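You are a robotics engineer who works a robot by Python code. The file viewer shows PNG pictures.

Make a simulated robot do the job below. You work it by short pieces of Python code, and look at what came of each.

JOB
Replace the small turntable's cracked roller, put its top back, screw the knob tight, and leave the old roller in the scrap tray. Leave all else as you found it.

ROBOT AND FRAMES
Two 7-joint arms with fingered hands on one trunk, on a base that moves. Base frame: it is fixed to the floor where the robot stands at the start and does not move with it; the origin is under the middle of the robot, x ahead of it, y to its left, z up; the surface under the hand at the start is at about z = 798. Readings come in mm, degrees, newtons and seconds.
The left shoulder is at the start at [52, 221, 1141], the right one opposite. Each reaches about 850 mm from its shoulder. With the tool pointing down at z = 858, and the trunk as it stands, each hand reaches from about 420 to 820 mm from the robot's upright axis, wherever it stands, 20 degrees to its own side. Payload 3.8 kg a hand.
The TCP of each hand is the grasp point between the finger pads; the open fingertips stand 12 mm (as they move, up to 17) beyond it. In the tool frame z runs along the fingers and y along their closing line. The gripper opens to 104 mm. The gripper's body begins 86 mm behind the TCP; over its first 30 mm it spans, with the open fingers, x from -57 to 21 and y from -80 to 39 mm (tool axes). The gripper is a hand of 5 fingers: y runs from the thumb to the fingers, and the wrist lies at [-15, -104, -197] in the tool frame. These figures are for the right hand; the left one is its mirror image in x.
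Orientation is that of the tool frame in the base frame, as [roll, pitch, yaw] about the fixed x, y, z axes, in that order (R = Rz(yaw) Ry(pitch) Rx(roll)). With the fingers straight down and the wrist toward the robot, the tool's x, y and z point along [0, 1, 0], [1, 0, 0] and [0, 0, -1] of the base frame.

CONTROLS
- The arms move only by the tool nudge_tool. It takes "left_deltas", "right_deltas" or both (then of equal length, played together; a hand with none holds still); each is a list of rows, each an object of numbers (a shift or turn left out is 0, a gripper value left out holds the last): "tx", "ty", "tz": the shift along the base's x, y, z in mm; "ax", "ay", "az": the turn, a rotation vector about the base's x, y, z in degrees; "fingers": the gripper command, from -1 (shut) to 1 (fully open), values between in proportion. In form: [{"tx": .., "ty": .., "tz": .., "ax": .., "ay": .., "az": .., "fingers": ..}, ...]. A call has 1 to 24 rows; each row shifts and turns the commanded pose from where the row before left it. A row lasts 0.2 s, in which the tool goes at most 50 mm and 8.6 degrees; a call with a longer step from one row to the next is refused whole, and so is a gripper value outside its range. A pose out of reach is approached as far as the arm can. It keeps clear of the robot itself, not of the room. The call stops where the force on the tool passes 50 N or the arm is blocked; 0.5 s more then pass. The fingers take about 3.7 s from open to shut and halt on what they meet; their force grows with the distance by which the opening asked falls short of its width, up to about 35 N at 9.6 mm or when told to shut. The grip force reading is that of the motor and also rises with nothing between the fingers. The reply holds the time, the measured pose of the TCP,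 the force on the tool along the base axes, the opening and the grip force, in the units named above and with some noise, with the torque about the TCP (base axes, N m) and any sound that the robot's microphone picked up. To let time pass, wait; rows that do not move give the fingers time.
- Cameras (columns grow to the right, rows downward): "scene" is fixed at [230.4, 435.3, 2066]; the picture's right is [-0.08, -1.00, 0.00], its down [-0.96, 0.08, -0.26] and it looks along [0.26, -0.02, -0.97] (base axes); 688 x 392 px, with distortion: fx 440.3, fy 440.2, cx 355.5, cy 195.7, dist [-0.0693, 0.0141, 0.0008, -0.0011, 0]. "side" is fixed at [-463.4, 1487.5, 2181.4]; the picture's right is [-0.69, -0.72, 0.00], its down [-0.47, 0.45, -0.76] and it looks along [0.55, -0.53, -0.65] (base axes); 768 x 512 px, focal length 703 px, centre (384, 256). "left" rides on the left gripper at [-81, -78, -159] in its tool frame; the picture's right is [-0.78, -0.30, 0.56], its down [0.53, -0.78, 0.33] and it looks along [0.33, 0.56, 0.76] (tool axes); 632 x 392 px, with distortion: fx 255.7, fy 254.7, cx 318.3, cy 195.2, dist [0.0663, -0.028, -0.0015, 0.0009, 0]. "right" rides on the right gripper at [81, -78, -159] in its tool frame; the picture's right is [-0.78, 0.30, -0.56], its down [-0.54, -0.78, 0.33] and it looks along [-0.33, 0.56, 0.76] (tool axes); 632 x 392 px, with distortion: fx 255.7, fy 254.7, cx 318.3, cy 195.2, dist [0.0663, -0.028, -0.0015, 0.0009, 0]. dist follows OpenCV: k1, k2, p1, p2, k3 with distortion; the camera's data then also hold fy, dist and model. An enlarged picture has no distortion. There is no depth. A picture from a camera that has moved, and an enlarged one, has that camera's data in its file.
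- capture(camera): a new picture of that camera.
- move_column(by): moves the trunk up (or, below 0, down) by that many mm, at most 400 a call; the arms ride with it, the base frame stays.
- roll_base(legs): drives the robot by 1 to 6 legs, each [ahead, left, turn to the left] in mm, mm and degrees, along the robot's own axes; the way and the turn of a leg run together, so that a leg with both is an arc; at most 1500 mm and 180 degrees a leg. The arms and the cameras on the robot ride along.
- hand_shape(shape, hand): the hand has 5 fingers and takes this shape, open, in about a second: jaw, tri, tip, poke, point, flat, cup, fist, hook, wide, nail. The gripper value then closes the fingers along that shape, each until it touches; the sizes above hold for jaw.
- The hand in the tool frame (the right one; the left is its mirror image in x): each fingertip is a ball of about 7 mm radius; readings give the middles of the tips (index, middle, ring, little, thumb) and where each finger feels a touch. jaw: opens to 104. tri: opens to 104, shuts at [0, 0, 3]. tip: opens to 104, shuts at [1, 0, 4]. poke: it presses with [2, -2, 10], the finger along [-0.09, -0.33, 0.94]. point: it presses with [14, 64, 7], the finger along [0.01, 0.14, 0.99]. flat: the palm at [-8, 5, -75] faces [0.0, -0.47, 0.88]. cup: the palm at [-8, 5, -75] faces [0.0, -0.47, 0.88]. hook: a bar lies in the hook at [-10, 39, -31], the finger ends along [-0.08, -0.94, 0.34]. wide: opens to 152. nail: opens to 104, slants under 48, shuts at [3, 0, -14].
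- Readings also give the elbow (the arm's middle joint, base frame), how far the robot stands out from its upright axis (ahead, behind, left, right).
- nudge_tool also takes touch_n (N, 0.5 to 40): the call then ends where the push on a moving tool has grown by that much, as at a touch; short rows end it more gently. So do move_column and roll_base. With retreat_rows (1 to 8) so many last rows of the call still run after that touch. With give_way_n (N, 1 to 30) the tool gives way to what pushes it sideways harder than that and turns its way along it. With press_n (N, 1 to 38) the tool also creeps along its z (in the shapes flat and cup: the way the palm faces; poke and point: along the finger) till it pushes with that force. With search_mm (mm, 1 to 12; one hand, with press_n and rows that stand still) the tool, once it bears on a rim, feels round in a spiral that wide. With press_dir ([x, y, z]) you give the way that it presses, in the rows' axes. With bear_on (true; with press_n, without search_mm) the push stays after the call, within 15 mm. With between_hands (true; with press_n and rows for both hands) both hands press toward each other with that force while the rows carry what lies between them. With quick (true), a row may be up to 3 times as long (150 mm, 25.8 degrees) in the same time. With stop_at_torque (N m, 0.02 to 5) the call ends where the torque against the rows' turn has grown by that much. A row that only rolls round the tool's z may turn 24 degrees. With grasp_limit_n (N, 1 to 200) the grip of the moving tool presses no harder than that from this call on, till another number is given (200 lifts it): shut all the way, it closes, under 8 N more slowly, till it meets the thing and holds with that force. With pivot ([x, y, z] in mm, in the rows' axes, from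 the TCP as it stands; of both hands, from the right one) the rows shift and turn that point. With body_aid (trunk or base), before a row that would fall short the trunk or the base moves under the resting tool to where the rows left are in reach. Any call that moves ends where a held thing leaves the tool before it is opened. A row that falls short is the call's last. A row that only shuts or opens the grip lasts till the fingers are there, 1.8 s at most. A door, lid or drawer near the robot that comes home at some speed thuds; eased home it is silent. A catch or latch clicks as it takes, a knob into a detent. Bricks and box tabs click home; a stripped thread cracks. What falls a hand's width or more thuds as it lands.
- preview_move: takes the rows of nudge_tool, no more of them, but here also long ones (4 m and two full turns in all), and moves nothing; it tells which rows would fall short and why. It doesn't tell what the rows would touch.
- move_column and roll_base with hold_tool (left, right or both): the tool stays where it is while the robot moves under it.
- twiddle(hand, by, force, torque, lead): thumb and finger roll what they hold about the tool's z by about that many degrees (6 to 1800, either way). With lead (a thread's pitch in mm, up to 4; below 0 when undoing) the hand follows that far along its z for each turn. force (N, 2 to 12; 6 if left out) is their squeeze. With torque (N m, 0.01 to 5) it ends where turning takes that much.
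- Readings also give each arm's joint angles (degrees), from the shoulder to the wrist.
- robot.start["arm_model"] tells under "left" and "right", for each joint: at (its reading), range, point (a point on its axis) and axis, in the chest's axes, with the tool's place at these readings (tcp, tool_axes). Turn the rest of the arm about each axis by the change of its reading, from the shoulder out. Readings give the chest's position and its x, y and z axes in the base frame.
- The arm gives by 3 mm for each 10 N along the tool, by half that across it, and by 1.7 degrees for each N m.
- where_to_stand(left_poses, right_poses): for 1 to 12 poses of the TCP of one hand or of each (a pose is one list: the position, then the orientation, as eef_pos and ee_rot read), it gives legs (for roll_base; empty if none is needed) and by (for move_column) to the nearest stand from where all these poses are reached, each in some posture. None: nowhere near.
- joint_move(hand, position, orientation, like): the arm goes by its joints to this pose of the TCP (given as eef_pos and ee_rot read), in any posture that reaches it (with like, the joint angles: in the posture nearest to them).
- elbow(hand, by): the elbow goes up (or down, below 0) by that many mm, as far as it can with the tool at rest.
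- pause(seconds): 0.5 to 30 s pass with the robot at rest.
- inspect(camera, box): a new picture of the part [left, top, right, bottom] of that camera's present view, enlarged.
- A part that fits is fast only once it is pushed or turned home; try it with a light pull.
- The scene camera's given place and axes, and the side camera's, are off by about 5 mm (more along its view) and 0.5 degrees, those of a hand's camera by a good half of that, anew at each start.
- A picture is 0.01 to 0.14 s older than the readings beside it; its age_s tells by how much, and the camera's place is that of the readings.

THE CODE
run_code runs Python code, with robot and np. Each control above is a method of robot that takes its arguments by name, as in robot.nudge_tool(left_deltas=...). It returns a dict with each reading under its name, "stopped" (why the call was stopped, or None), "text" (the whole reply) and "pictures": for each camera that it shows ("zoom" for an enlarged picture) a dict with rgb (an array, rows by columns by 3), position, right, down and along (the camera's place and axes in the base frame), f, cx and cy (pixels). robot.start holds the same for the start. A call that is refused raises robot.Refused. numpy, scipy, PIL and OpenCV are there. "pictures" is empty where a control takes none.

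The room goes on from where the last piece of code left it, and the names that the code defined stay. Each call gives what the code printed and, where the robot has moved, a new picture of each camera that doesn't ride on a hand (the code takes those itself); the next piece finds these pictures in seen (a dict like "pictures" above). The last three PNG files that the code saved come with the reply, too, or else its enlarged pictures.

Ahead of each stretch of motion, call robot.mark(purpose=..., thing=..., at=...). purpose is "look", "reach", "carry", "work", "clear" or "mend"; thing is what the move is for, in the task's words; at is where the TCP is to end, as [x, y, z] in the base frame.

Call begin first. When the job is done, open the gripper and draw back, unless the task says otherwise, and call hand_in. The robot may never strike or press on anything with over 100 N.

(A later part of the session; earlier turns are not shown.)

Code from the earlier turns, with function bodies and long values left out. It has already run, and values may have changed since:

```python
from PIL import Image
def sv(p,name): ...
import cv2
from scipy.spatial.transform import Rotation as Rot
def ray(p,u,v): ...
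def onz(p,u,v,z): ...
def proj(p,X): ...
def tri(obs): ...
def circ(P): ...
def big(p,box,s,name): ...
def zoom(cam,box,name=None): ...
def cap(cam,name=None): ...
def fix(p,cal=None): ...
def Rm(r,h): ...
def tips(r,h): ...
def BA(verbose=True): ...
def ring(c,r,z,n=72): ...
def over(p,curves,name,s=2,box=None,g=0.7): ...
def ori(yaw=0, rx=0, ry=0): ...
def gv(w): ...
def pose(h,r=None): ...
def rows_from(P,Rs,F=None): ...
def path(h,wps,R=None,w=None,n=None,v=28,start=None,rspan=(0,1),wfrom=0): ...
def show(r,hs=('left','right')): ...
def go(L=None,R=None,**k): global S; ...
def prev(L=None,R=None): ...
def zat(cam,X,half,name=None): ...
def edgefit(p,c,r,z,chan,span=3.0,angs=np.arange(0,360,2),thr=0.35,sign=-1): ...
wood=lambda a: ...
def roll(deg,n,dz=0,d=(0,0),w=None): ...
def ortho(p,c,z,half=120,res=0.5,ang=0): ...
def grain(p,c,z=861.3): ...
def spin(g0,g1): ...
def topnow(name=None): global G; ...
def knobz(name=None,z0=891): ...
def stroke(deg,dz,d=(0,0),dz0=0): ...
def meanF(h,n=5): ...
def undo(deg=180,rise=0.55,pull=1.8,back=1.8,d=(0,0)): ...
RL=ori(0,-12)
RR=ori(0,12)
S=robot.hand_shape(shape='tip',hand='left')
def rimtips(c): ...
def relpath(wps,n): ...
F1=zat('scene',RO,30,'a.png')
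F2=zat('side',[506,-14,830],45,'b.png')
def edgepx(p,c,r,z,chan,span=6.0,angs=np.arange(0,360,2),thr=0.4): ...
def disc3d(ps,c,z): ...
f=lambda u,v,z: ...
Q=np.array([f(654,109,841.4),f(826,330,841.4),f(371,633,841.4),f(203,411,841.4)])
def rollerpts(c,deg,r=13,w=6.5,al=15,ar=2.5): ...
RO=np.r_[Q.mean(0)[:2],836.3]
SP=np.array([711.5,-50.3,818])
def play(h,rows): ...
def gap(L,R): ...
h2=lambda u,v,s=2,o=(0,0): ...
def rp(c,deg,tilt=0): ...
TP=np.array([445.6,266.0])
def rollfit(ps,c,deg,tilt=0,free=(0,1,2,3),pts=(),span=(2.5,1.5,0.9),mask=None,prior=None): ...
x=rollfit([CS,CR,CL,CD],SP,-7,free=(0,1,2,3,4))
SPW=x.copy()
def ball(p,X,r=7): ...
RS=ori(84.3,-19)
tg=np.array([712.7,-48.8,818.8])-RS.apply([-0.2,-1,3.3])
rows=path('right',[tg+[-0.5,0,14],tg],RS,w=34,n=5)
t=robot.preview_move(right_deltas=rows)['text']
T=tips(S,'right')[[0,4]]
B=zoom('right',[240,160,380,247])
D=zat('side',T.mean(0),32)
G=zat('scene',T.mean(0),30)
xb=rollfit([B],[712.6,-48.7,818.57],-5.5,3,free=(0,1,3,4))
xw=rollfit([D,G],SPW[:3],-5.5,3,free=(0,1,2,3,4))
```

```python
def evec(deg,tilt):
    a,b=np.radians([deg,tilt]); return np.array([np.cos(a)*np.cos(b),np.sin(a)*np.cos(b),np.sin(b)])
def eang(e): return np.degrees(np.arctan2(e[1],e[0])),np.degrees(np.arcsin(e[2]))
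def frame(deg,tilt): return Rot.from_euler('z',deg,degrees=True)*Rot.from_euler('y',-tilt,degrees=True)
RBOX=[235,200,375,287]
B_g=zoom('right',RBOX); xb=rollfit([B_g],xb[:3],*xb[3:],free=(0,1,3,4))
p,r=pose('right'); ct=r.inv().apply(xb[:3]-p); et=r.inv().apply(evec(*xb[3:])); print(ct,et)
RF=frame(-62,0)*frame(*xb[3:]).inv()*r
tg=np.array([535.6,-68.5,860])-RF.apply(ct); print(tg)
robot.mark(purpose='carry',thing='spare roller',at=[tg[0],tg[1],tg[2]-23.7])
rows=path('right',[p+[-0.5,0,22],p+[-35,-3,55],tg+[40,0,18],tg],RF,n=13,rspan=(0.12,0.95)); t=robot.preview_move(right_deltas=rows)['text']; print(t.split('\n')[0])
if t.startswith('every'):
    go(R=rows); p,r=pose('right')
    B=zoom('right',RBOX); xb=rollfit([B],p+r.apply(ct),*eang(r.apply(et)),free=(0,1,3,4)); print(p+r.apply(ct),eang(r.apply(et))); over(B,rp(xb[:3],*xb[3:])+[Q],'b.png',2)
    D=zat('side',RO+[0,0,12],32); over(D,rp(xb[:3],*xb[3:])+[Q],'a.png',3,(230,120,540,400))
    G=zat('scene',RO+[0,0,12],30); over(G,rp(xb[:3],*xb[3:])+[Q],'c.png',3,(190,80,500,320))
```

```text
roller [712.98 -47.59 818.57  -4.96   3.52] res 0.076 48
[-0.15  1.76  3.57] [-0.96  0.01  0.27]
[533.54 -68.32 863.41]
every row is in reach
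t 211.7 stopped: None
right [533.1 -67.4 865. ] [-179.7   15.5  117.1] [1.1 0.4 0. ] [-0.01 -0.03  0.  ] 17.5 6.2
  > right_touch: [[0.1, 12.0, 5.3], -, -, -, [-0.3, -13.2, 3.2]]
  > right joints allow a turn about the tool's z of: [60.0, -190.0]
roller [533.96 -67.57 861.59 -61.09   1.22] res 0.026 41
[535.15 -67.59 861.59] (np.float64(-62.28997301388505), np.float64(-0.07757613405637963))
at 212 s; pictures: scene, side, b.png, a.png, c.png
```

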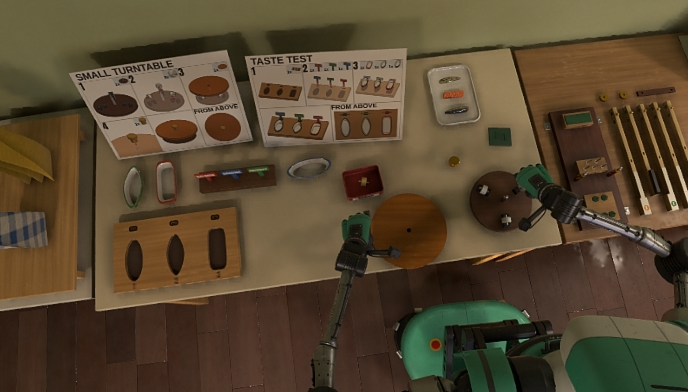

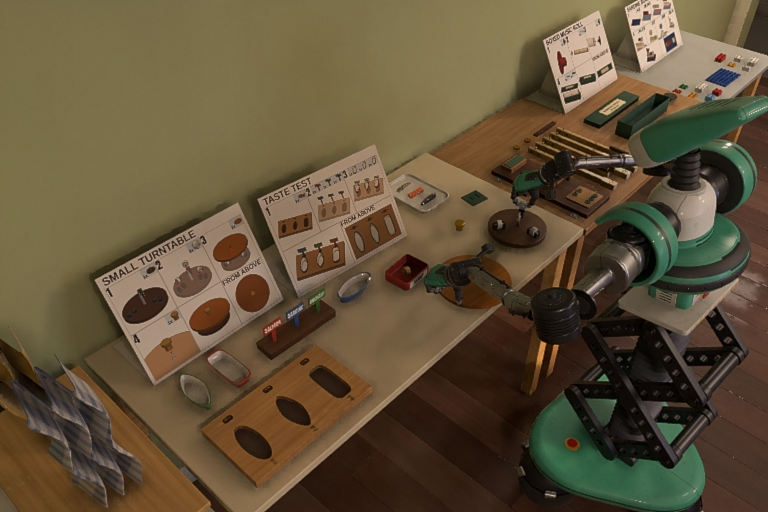

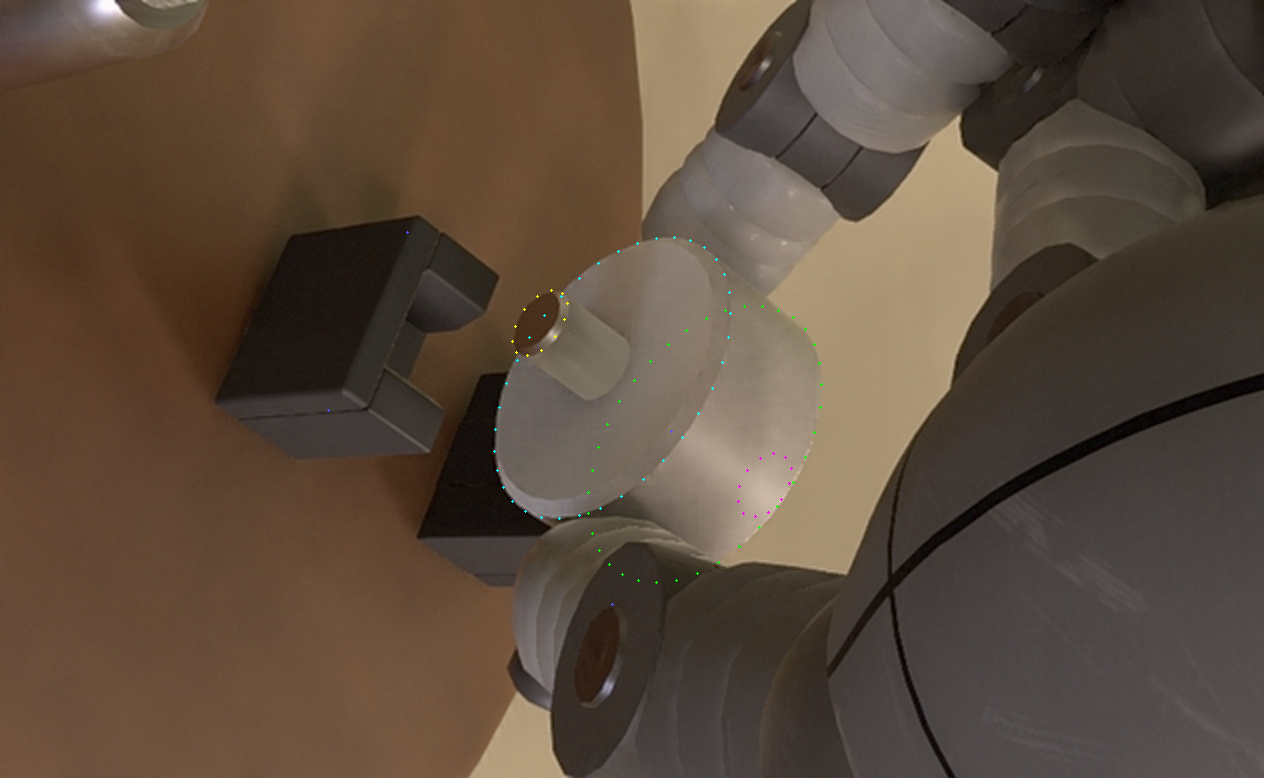

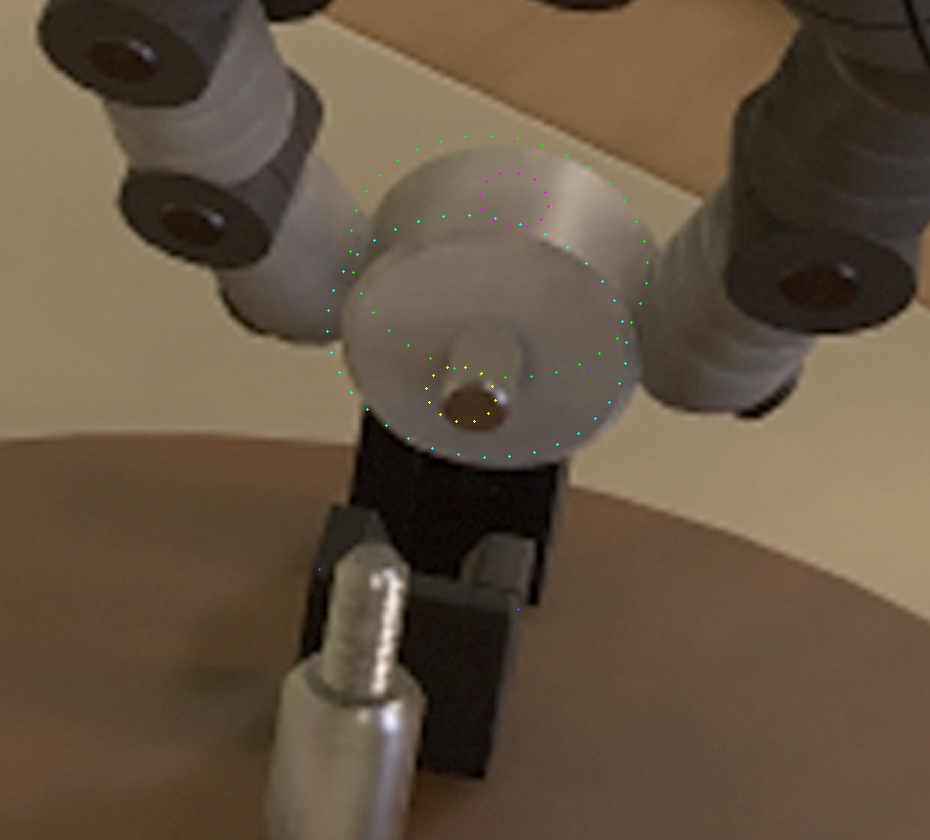

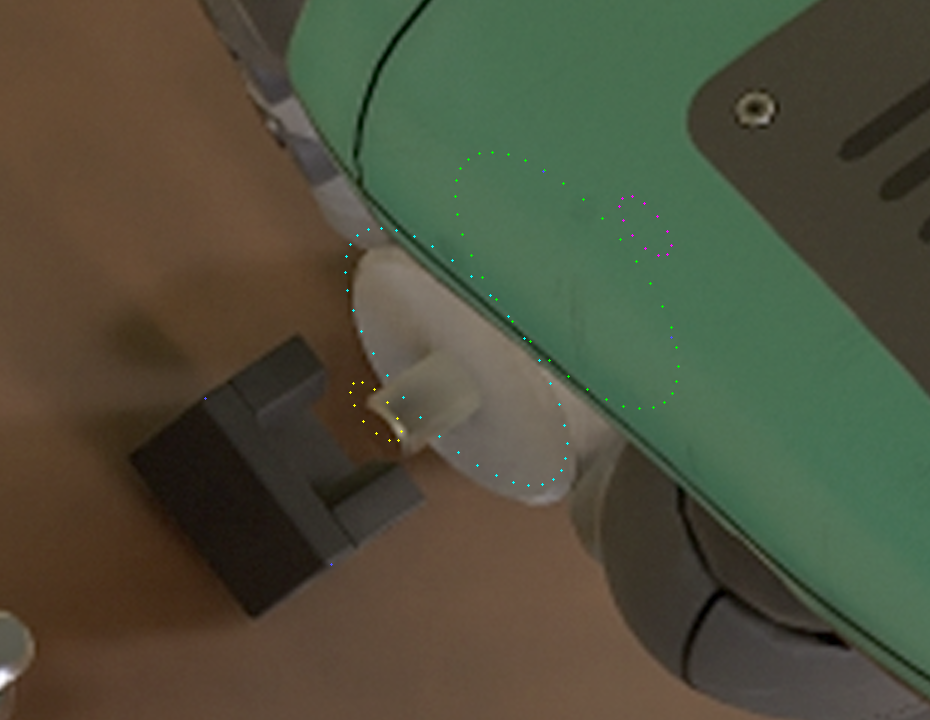

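```python
hb=lambda u,v:(fix(B),*h2(u,v)); hd=lambda u,v:(fix(D),*h2(u,v,3,(230,120))); hg=lambda u,v:(fix(G),*h2(u,v,3,(190,80)))
FRm=frame(-62,0)
ax3=[hb(537,322),hd(473,406),hg(383,429)]; fk=[hb(379,307),hd(419,588),hg(268,481)]
for idx in ((0,1,2),(0,1),(0,2),(1,2)):
    a,ea=tri([ax3[i] for i in idx]); b,eb=tri([fk[i] for i in idx]); print(idx,a,ea,b,eb,'roller centre - seat (axial,tang,z)',FRm.inv().apply(a-b)+[15-18.63,0,5.1])
xd=rollfit([D,G],xb[:3]+[-0.7,-1,-1],-62,0,free=(0,1,2),pts=[(D,*h2(473,406,3,(230,120)),-15),(G,*h2(383,429,3,(190,80)),-15)],mask=[None,[(322,0,700,232)]]); print(FRm.inv().apply(xd[:3]-RO))
print([FRm.inv().apply(onz(*x,841.4)-RO) for x in (hg(302,336),hg(426,496),hb(499,276),hb(430,452),hb(415,216),hb(343,398))])
```

```text
(0, 1, 2) [525.47 -54.59 861.56] [0.8, 0.7, 0.5] [526.38 -51.89 842.47] [0.7, 0.6, 0.3] roller centre - seat (axial,tang,z) [-1.67 -2.06 24.19]
(0, 1) [525.44 -54.21 861.68] [0.7, 0.7] [526.4  -51.73 842.48] [0.7, 0.7] roller centre - seat (axial,tang,z) [-1.89 -2.01 24.3 ]
(0, 2) [524.72 -53.87 863.78] [0.3, 0.3] [525.74 -51.21 844.56] [0.1, 0.1] roller centre - seat (axial,tang,z) [-1.76 -2.15 24.32]
(1, 2) [525.76 -55.69 859.95] [0.1, 0.1] [526.51 -52.64 841.29] [0.1, 0.1] roller centre - seat (axial,tang,z) [-1.29 -2.09 23.76]
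roller [532.68 -68.49 860.48 -62.     0.  ] res 0.101 85
[-1.62 -2.12 24.18]
[array([-8.01,  8.59,  5.1 ]), array([-8.  , -8.53,  5.1 ]), array([-7.45, 10.85,  5.1 ]), array([-7.28, -6.84,  5.1 ]), array([-18.47,  10.47,   5.1 ]), array([-17.85,  -7.31,   5.1 ])]
at 212 s; pictures: none, as the robot has not moved
```

```python
d=FRm.apply([1.65,2.1,-5.5])
go(R=[dict(tx=d[0]*k,ty=d[1]*k,tz=d[2]*k) for k in(0.55,0.45)])
DB=None
def seat(guess):
    global B,D,G
    D=zat('side',RO+[0,0,12],32); G=zat('scene',RO+[0,0,12],30); B=zoom('right',RBOX,'b.png')
    v=proj(fix(G),guess)[0]
    xd=rollfit([D,G],guess,-62,0,free=(0,1,2),mask=[None,[(v[0]-40,0,700,v[1]+42)]],span=(1.8,1.2,0.8)); print('offset',FRm.inv().apply(xd[:3]-RO))
    over(D,rp(xd[:3],*xd[3:])+[Q],'a.png',3,(230,120,540,400)); over(G,rp(xd[:3],*xd[3:])+[Q],'c.png',3,(190,80,500,320)); return xd
off=xd[:3]-p; xd=seat(pose('right')[0]+off)
```

```text
t 212.6 stopped: None
right [536.9 -68.2 858.1] [-179.7   15.5  117.2] [-0.6 -0.8 -0.1] [0.   0.01 0.02] 21.2 5.7
  > right_touch: [[-0.7, 12.1, 4.1], -, -, -, [-0.6, -12.9, 2.9]]
  > right joints allow a turn about the tool's z of: [60.0, -190.0]
roller [534.67 -68.47 854.19 -62.     0.  ] res 0.112 70
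offset [-0.7  -0.36 17.89]
at 213 s; pictures: scene, side, b.png, a.png, c.png
```

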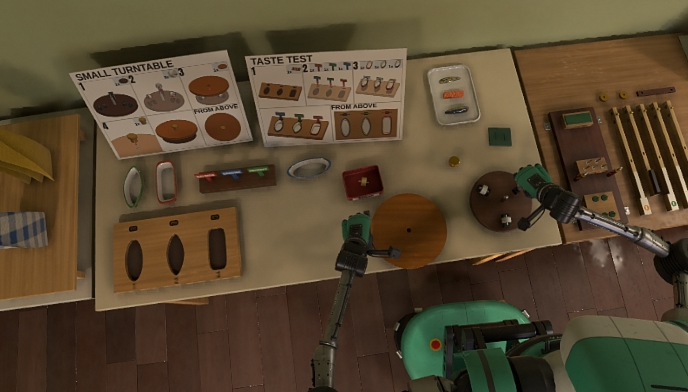

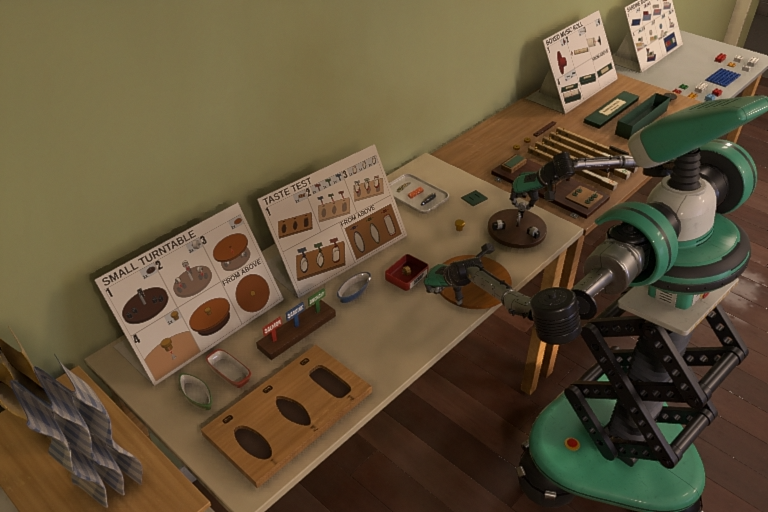

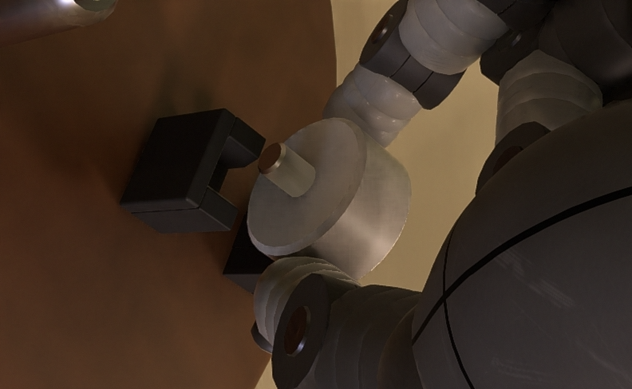

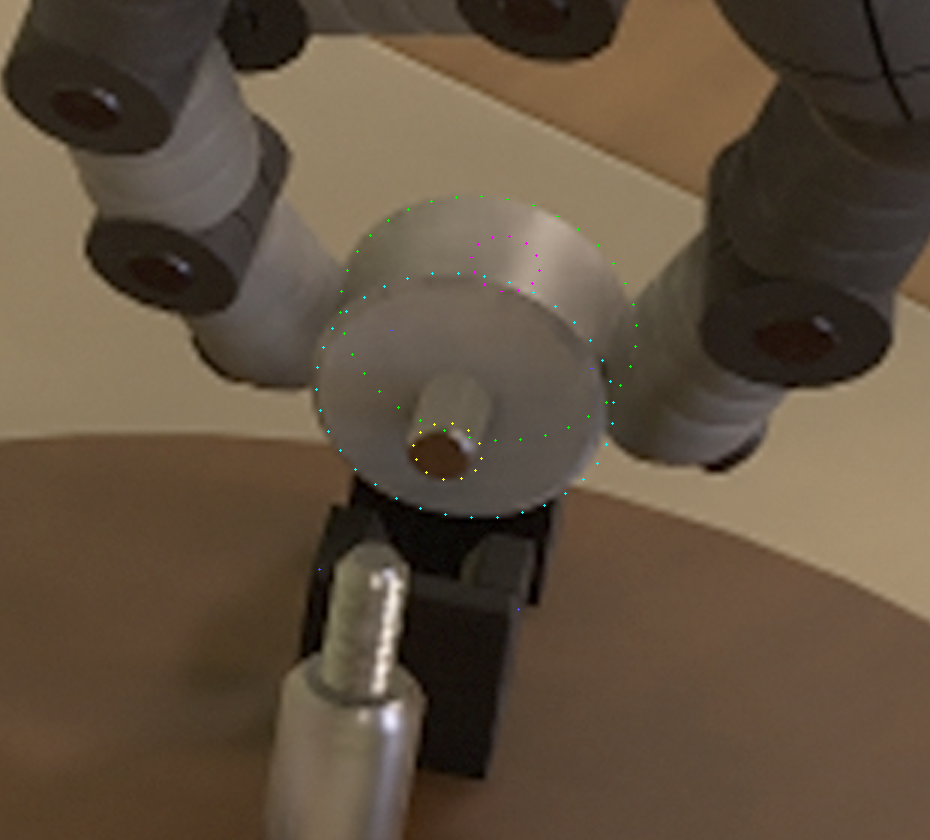

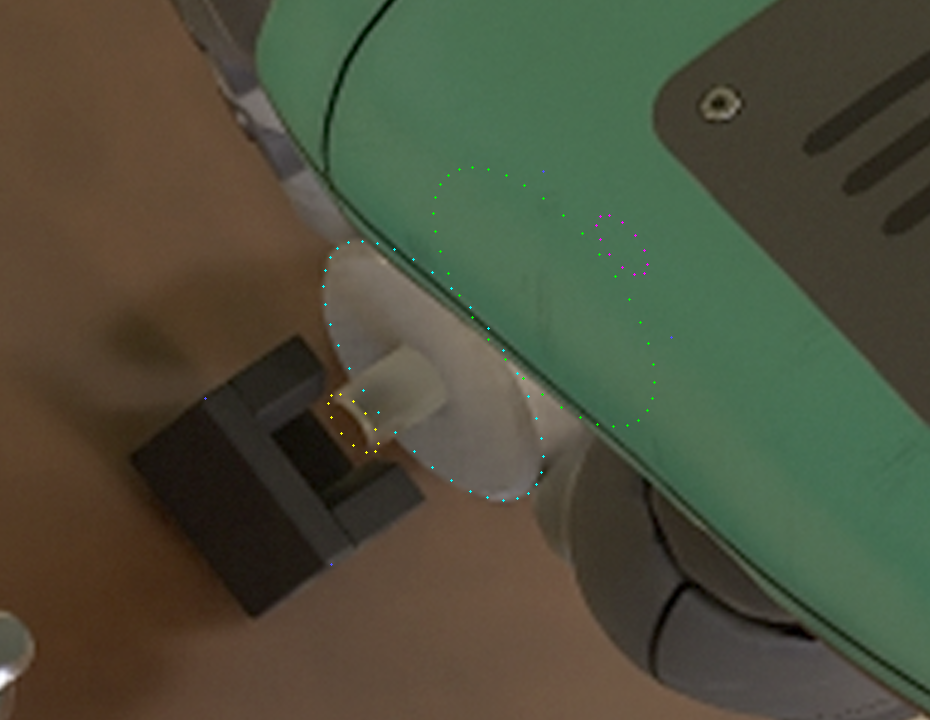

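```python
off=xd[:3]-pose('right')[0]
d=FRm.apply([0.6,0.1,-1.5])
go(R=[dict(tx=d[0],ty=d[1],tz=d[2])]+[dict(tz=-z) for z in(2.5,3,3,2.5,2,2,1.5,1.5)],touch_n=2.5)
xd=seat(pose('right')[0]+off)
```

```text
t 214.7 stopped: None
right [537.3 -68.3 839.7] [-179.7   15.5  117.1] [ 0.4 -0.4  0.5] [ 0.01  0.04 -0.01] 21.7 5.9
  > right_touch: [[0.7, 11.8, 3.4], -, -, -, [0.2, -13.0, 3.0]]
  > right joints allow a turn about the tool's z of: [140.0, -190.0]
roller [535.3  -67.98 837.16 -62.     0.  ] res 0.13 49
offset [-0.84  0.43  0.86]
at 215 s; pictures: scene, side, b.png, a.png, c.png
```

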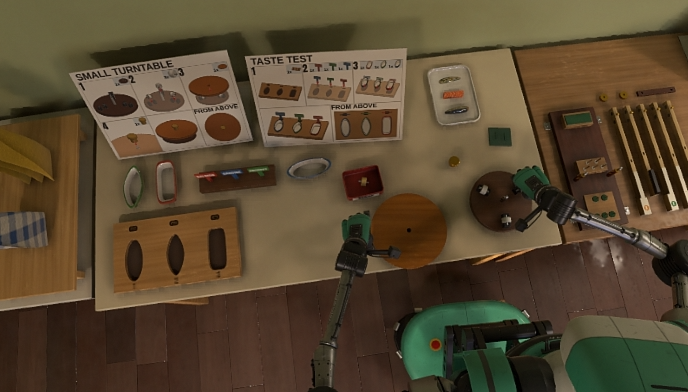

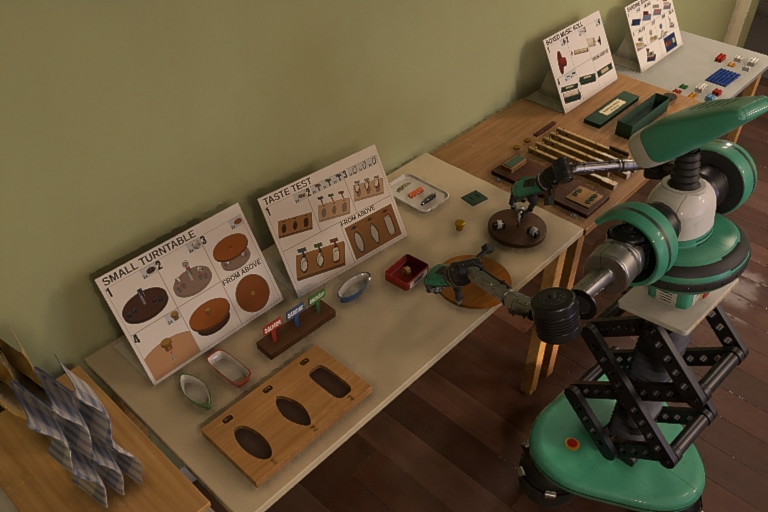

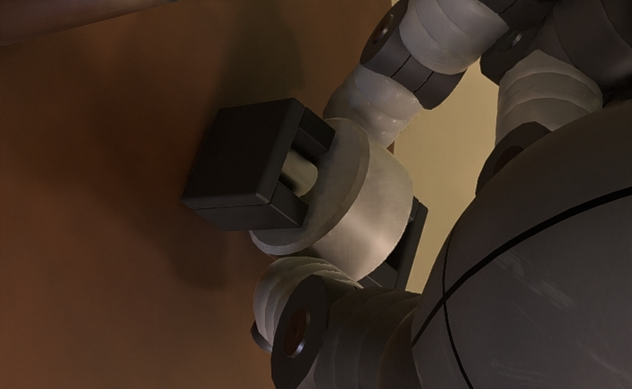

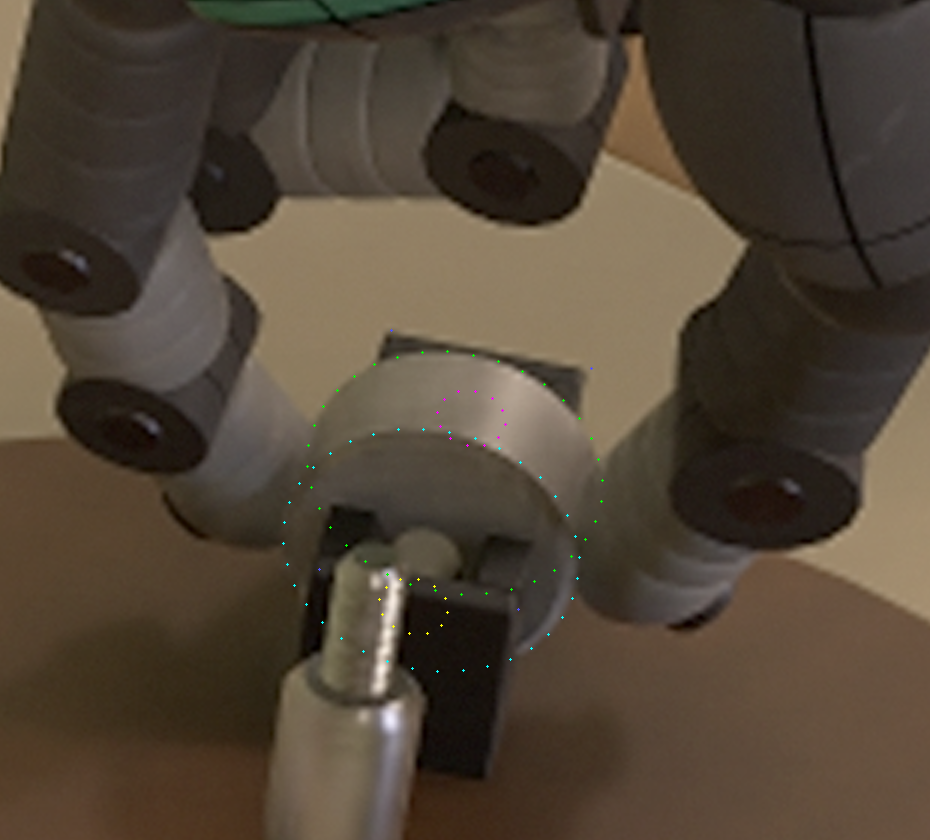

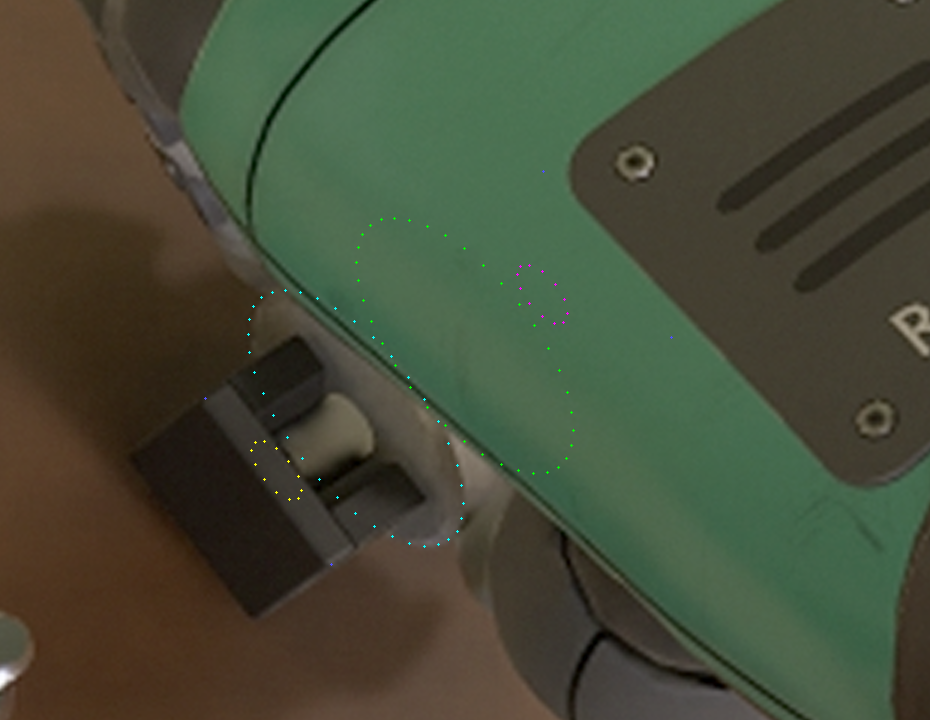

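```python
go(R=[dict(tz=-0.8),dict(tz=-0.8)])
robot.mark(purpose='clear',thing='spare roller',at=[537,-68,880])
go(R=[dict(fingers=gv(36))],grasp_limit_n=200)
robot.mark(purpose='reach',thing='top',at=[446,159,810])
p,r=pose('right')
rows=path('right',[p+[0,0,32],[528,-45,903],[470,90,895],[447,145,862],[446.6,TP[1]-116,835]],RR,w=82,n=15,wfrom=3,rspan=(0.12,0.95))
print(gap([{}]*15,rows)); t=robot.preview_move(right_deltas=rows)['text']; print(t.split('\n')[0])
if t.startswith('every'):
    go(R=rows); rimtips(TP)
    G2=zat('scene',[505,-12,835],60); big(G2,(170,80,500,370),3,'c.png'); xd=seat(RO); big(G2,(170,80,500,370),3,'b.png')
```

```text
t 215.3 stopped: None
right [535.6 -68.1 839.4] [-179.8   15.5  117.1] [-0.3  0.7  4.2] [-0.01  0.05  0.  ] 22.0 6.4
  > right_touch: [[-0.3, 12.4, 4.3], -, -, -, [0.4, -13.4, 3.6]]
  > right joints allow a turn about the tool's z of: [140.0, -190.0]
t 217.8 stopped: None
right [535.8 -68.  839.3] [-179.7   15.5  117.1] [ 0.7 -0.3  0.3] [ 0.   -0.01 -0.02] 35.1 0.0
  > left_mean force: [-0.07, -0.11, -0.23]
  > right_mean force: [-0.22, -0.05, 0.68]
  > right joints allow a turn about the tool's z of: [140.0, -190.0]
[274, 274, 270, 256, 240, 219, 196, 172, 149, 130, 109, 92, 84, 81, 79]
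every row is in reach
t 221.3 stopped: None
right [448.2 150.3 833.4] [179.8 -12.1  90.2] [ 0.1 -0.3  0.5] [-0.01 -0.02 -0.03] 83.5 0.0
  > right joints allow a turn about the tool's z of: [100.0, -180.0]
left [492.12 382.48 831.9  397.42 382.29 832.36] r [125.43 125.88]
right [496.71 151.56 830.23 399.71 150.8  830.3 ] r [125.33 124.01]
roller [535.35 -67.74 837.37 -62.     0.  ] res 0.067 52
offset [-1.03  0.59  1.07]
at 221 s; pictures: scene, side, a.png, c.png, b.png
```

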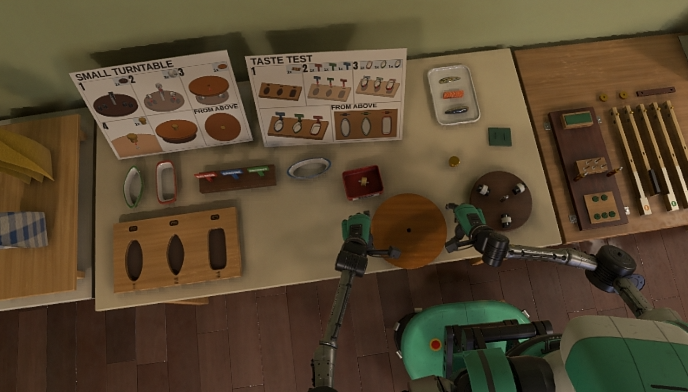

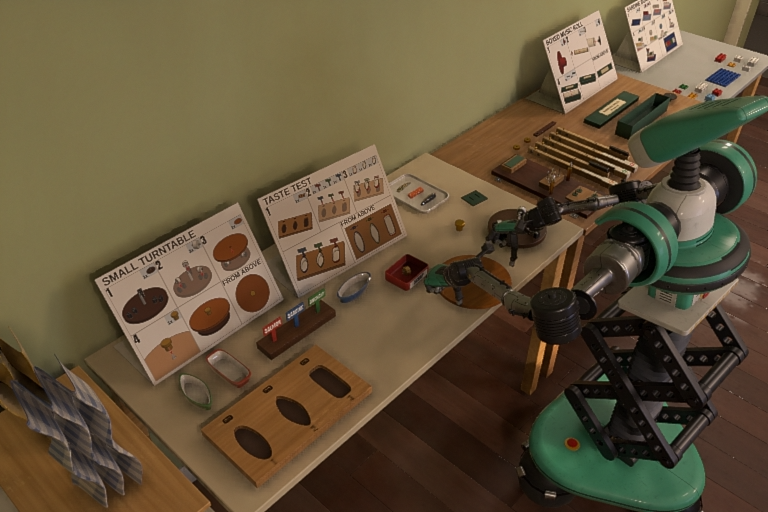

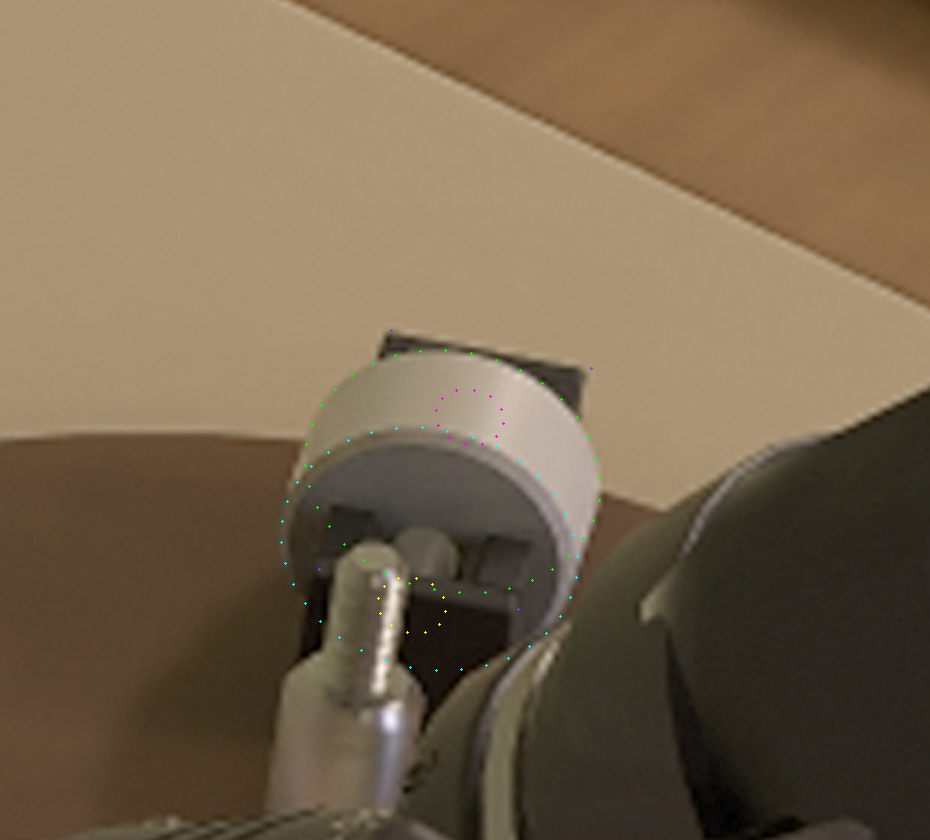

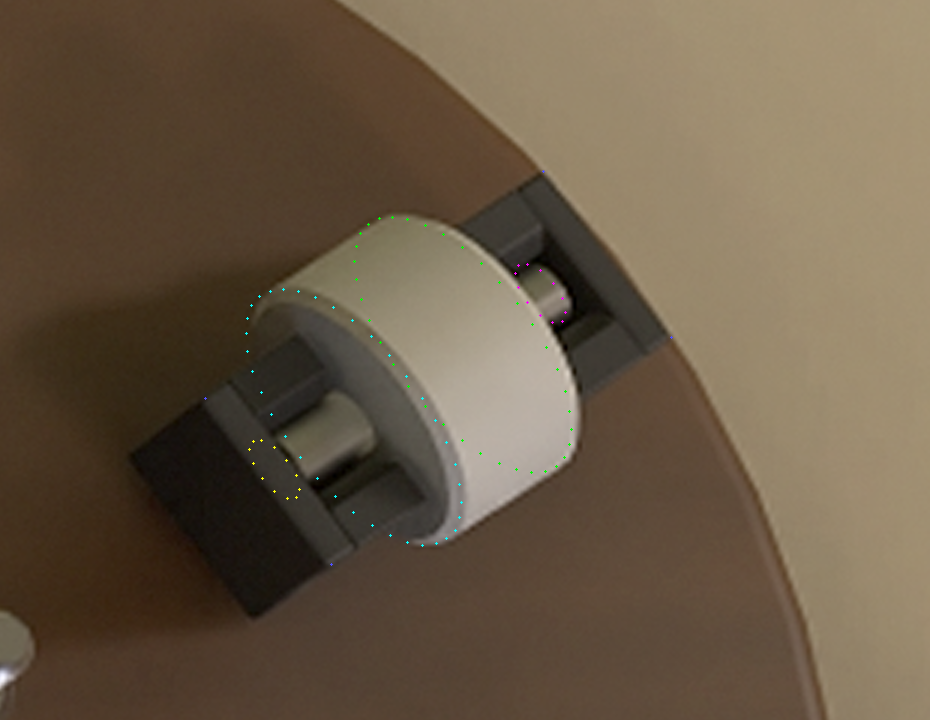

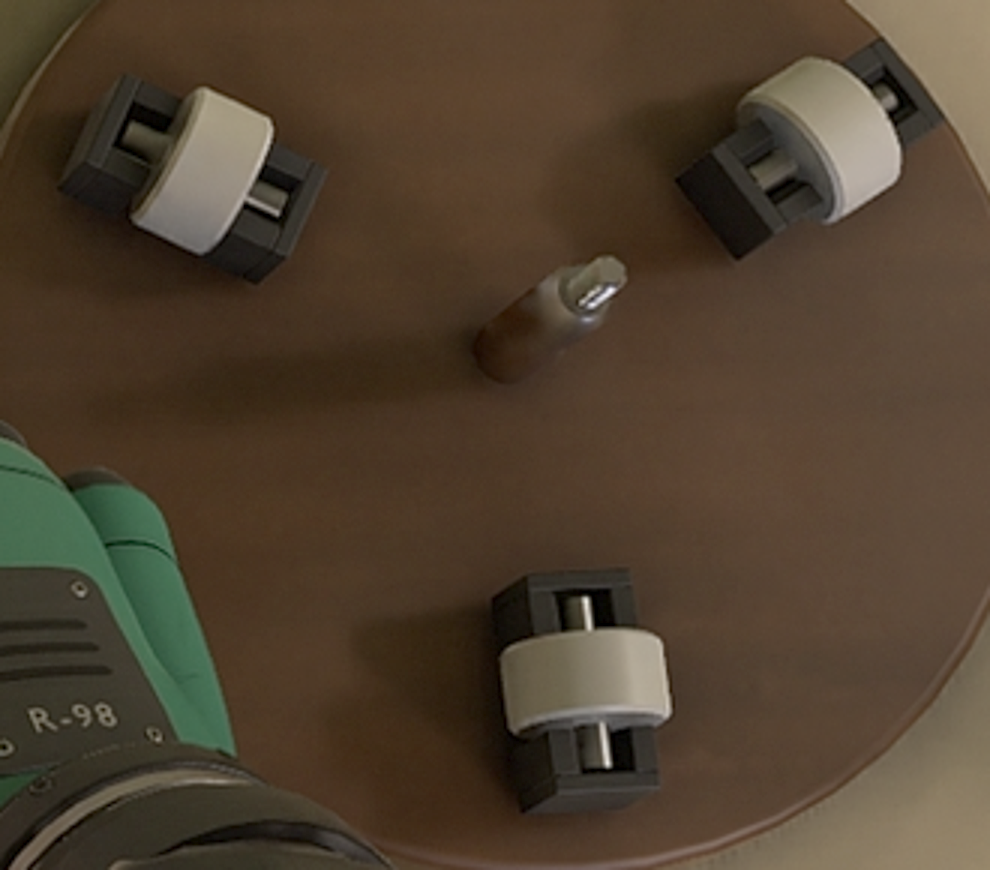

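```python
def resamp(p,ref):
    H,Wd=ref['rgb'].shape[:2]; u,v=np.meshgrid(np.arange(Wd),np.arange(H)); k=p['f']/ref['f']
    return cv2.remap(np.asarray(p['rgb']),((u-ref['cx'])*k+p['cx']).astype(np.float32),((v-ref['cy'])*k+p['cy']).astype(np.float32),cv2.INTER_CUBIC)
def pair(ref,p,box,name,s=6):
    a=[np.asarray(ref['rgb']),resamp(p,ref)]; a=[cv2.resize(((x[box[1]:box[3],box[0]:box[2]]/255.)**0.6*255).astype(np.uint8),None,fx=s,fy=s,interpolation=cv2.INTER_CUBIC) for x in a]
    for x in a: x[::60,::4]=(0,255,0); x[::4,::60]=(0,255,0)
    Image.fromarray(np.hstack(a)).save(name)
pair(F1,G,(270,130,445,290),'a.png',4); pair(F2,D,(365,90,465,200),'b.png',7)
old=[dict(p,rgb=np.asarray(p['rgb'])[...,::-1]) for p in (F1,F2)]; new=[dict(p,rgb=np.asarray(p['rgb'])[...,::-1]) for p in (G,D)]
for ps in (old,new): print(FRm.inv().apply(rollfit(ps,RO,-62,free=(0,1,2),span=(1.5,1,0.8))[:3]-RO))
```

```text
roller [534.88 -68.64 836.6  -62.     0.  ] res 0.112 78
[-0.45 -0.25  0.3 ]
roller [535.82 -68.74 836.56 -62.     0.  ] res 0.11 88
[0.07 0.53 0.26]
at 221 s; pictures: a.png, b.png
```

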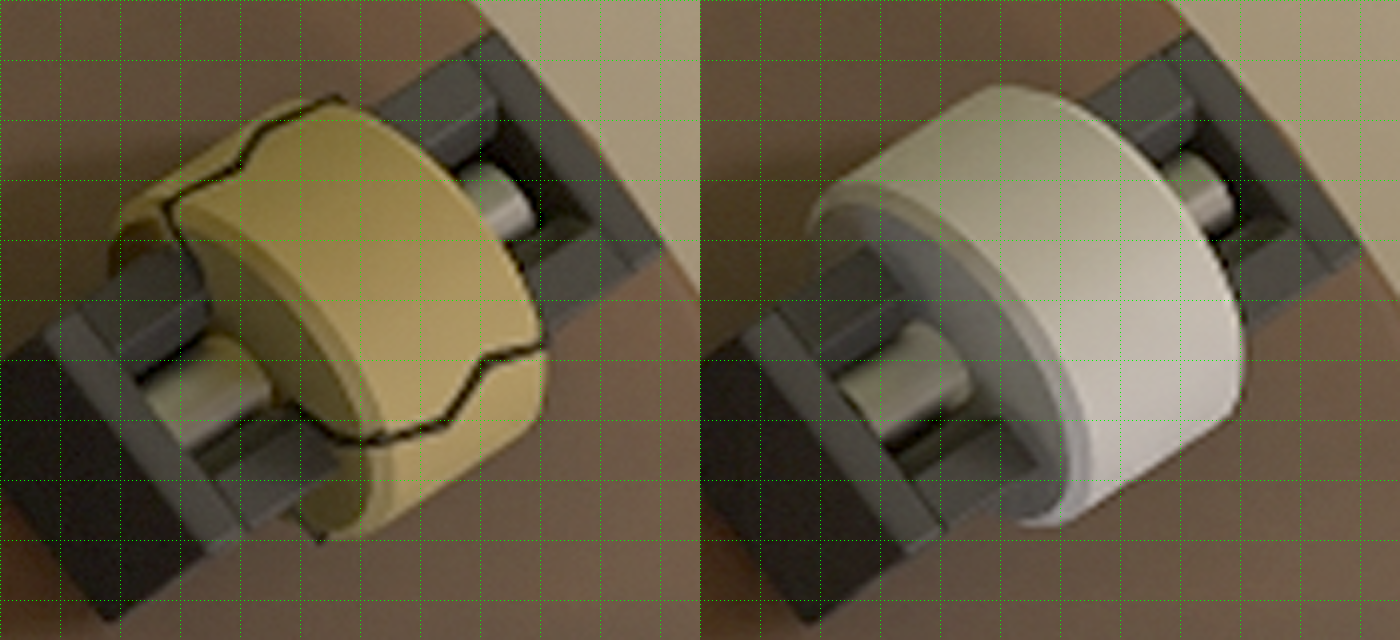

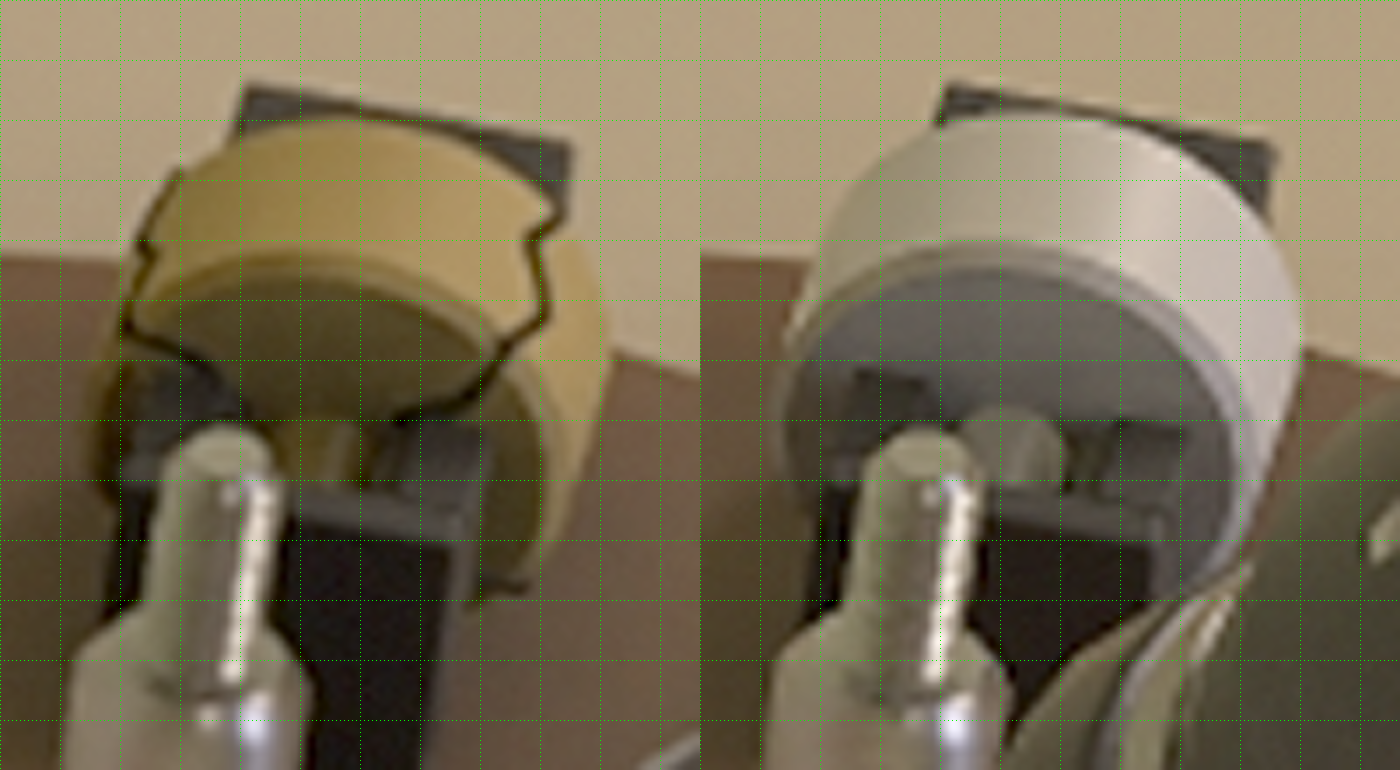

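```python
G=zat('scene',[445,262,815],80); print(edgefit(G,TP,110,811,wood))
go(L=path('left',[[446.5,TP[1]+112,818],[446.5,TP[1]+110.5,810]],RL,n=4),R=path('right',[[446,TP[1]-112,818],[446,TP[1]-110.5,809.5]],RR,n=4)); rimtips(TP)
D=zat('side',[445,300,815],64,'c.png'); A=zoom('left',[260,150,420,360],'a.png'); B=zoom('right',[220,150,380,360],'b.png')
```

```text
(array([445.43, 266.4 , 110.11]), 173, 0.14617412486259695)
t 222.5 stopped: None
left [448.2 375.1 811.4] [-179.8   11.9   89.8] [0.2 0.2 3.2] [ 0.06  0.1  -0.03] 82.9 0.1
right [445.8 155.7 811.9] [179.8 -12.2  90.3] [ 0.8 -0.6  2.7] [-0.01  0.19 -0.01] 83.5 0.0
  > left_touch: [-, -, -, -, [5.7, -53.1, 9.9]]
  > right_touch: [-, -, -, -, [-6.0, -54.6, 9.6]]
  > left joints allow a turn about the tool's z of: [0.0, -150.0]
  > right joints allow a turn about the tool's z of: [90.0, -180.0]
left [494.48 374.59 807.32 399.79 374.61 808.75] r [119.09 117.87]
right [494.31 157.05 808.73 397.31 156.12 808.8 ] r [119.34 120.03]
at 222 s; pictures: scene, side, c.png, a.png, b.png
```

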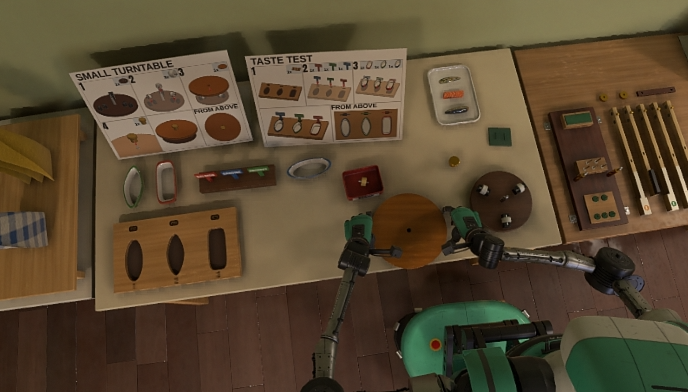

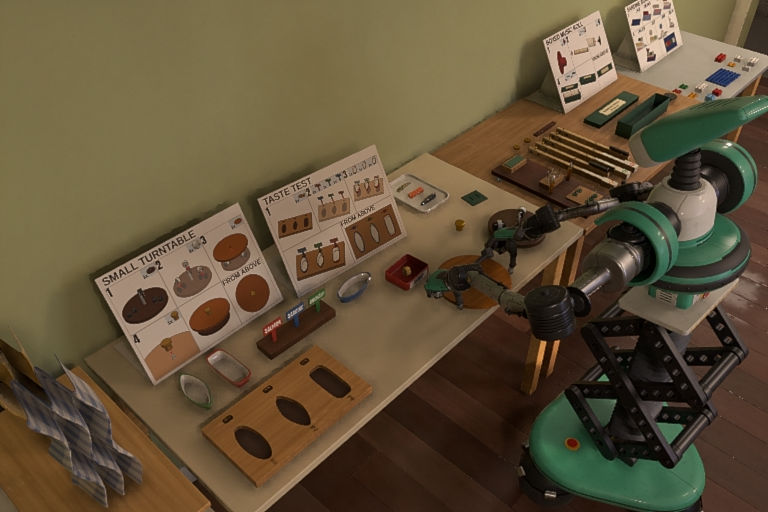

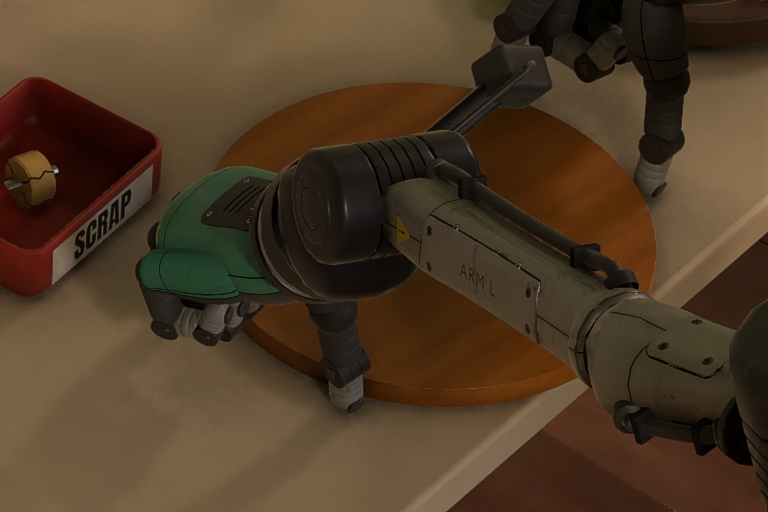

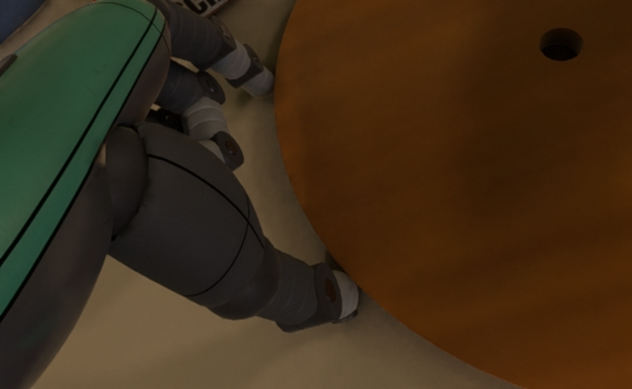

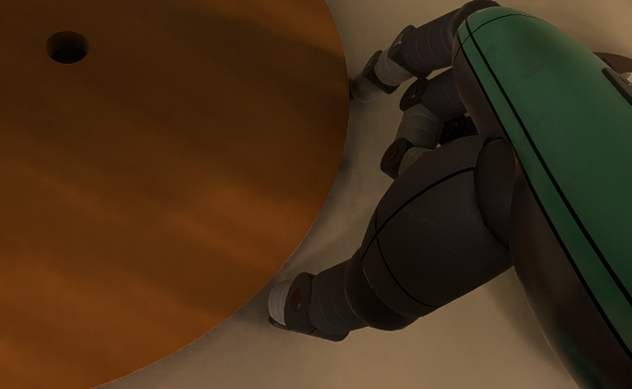

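```python
go(L=[dict(ty=-2,tz=0.4,ay=0.2),dict(ty=-2),dict(ty=-2),dict(ty=-2),{},{}],
   R=[dict(ty=3.3,tz=0.4,ay=0.7),dict(ty=2),dict(ty=2),dict(ty=2),{},{}]); rimtips(TP)
A=zoom('left',[260,150,420,360],'a.png'); B=zoom('right',[220,150,380,360],'b.png')
```

```text
t 224.1 stopped: None
left [447.8 369.7 811. ] [-179.8   11.8   90. ] [0.6 3.8 4. ] [ 0.02  0.21 -0.03] 79.0 1.0
right [445.  161.  810.6] [-179.7  -11.9   89.8] [ 0.  -5.1  3.5] [-0.04 -0.03 -0.09] 83.3 0.0
  > left_mean force: [-0.54, 4.48, 5.62]
  > left_touch: [[-4.7, 41.5, 6.6], -, -, -, [5.0, -48.0, 9.0]]
  > right_mean force: [-0.31, -5.59, 3.85]
  > right_touch: [[0.4, 48.6, 7.6], -, -, -, [1.1, -49.9, 6.4]]
  > left joints allow a turn about the tool's z of: [0.0, -150.0]
  > right joints allow a turn about the tool's z of: [80.0, -170.0]
left [490.69 368.58 807.1  403.09 371.2  806.45] r [112.05 113.47]
right [493.79 162.29 807.07 394.89 161.25 807.82] r [114.36 116.38]
at 224 s; pictures: scene, side, a.png, b.png
```

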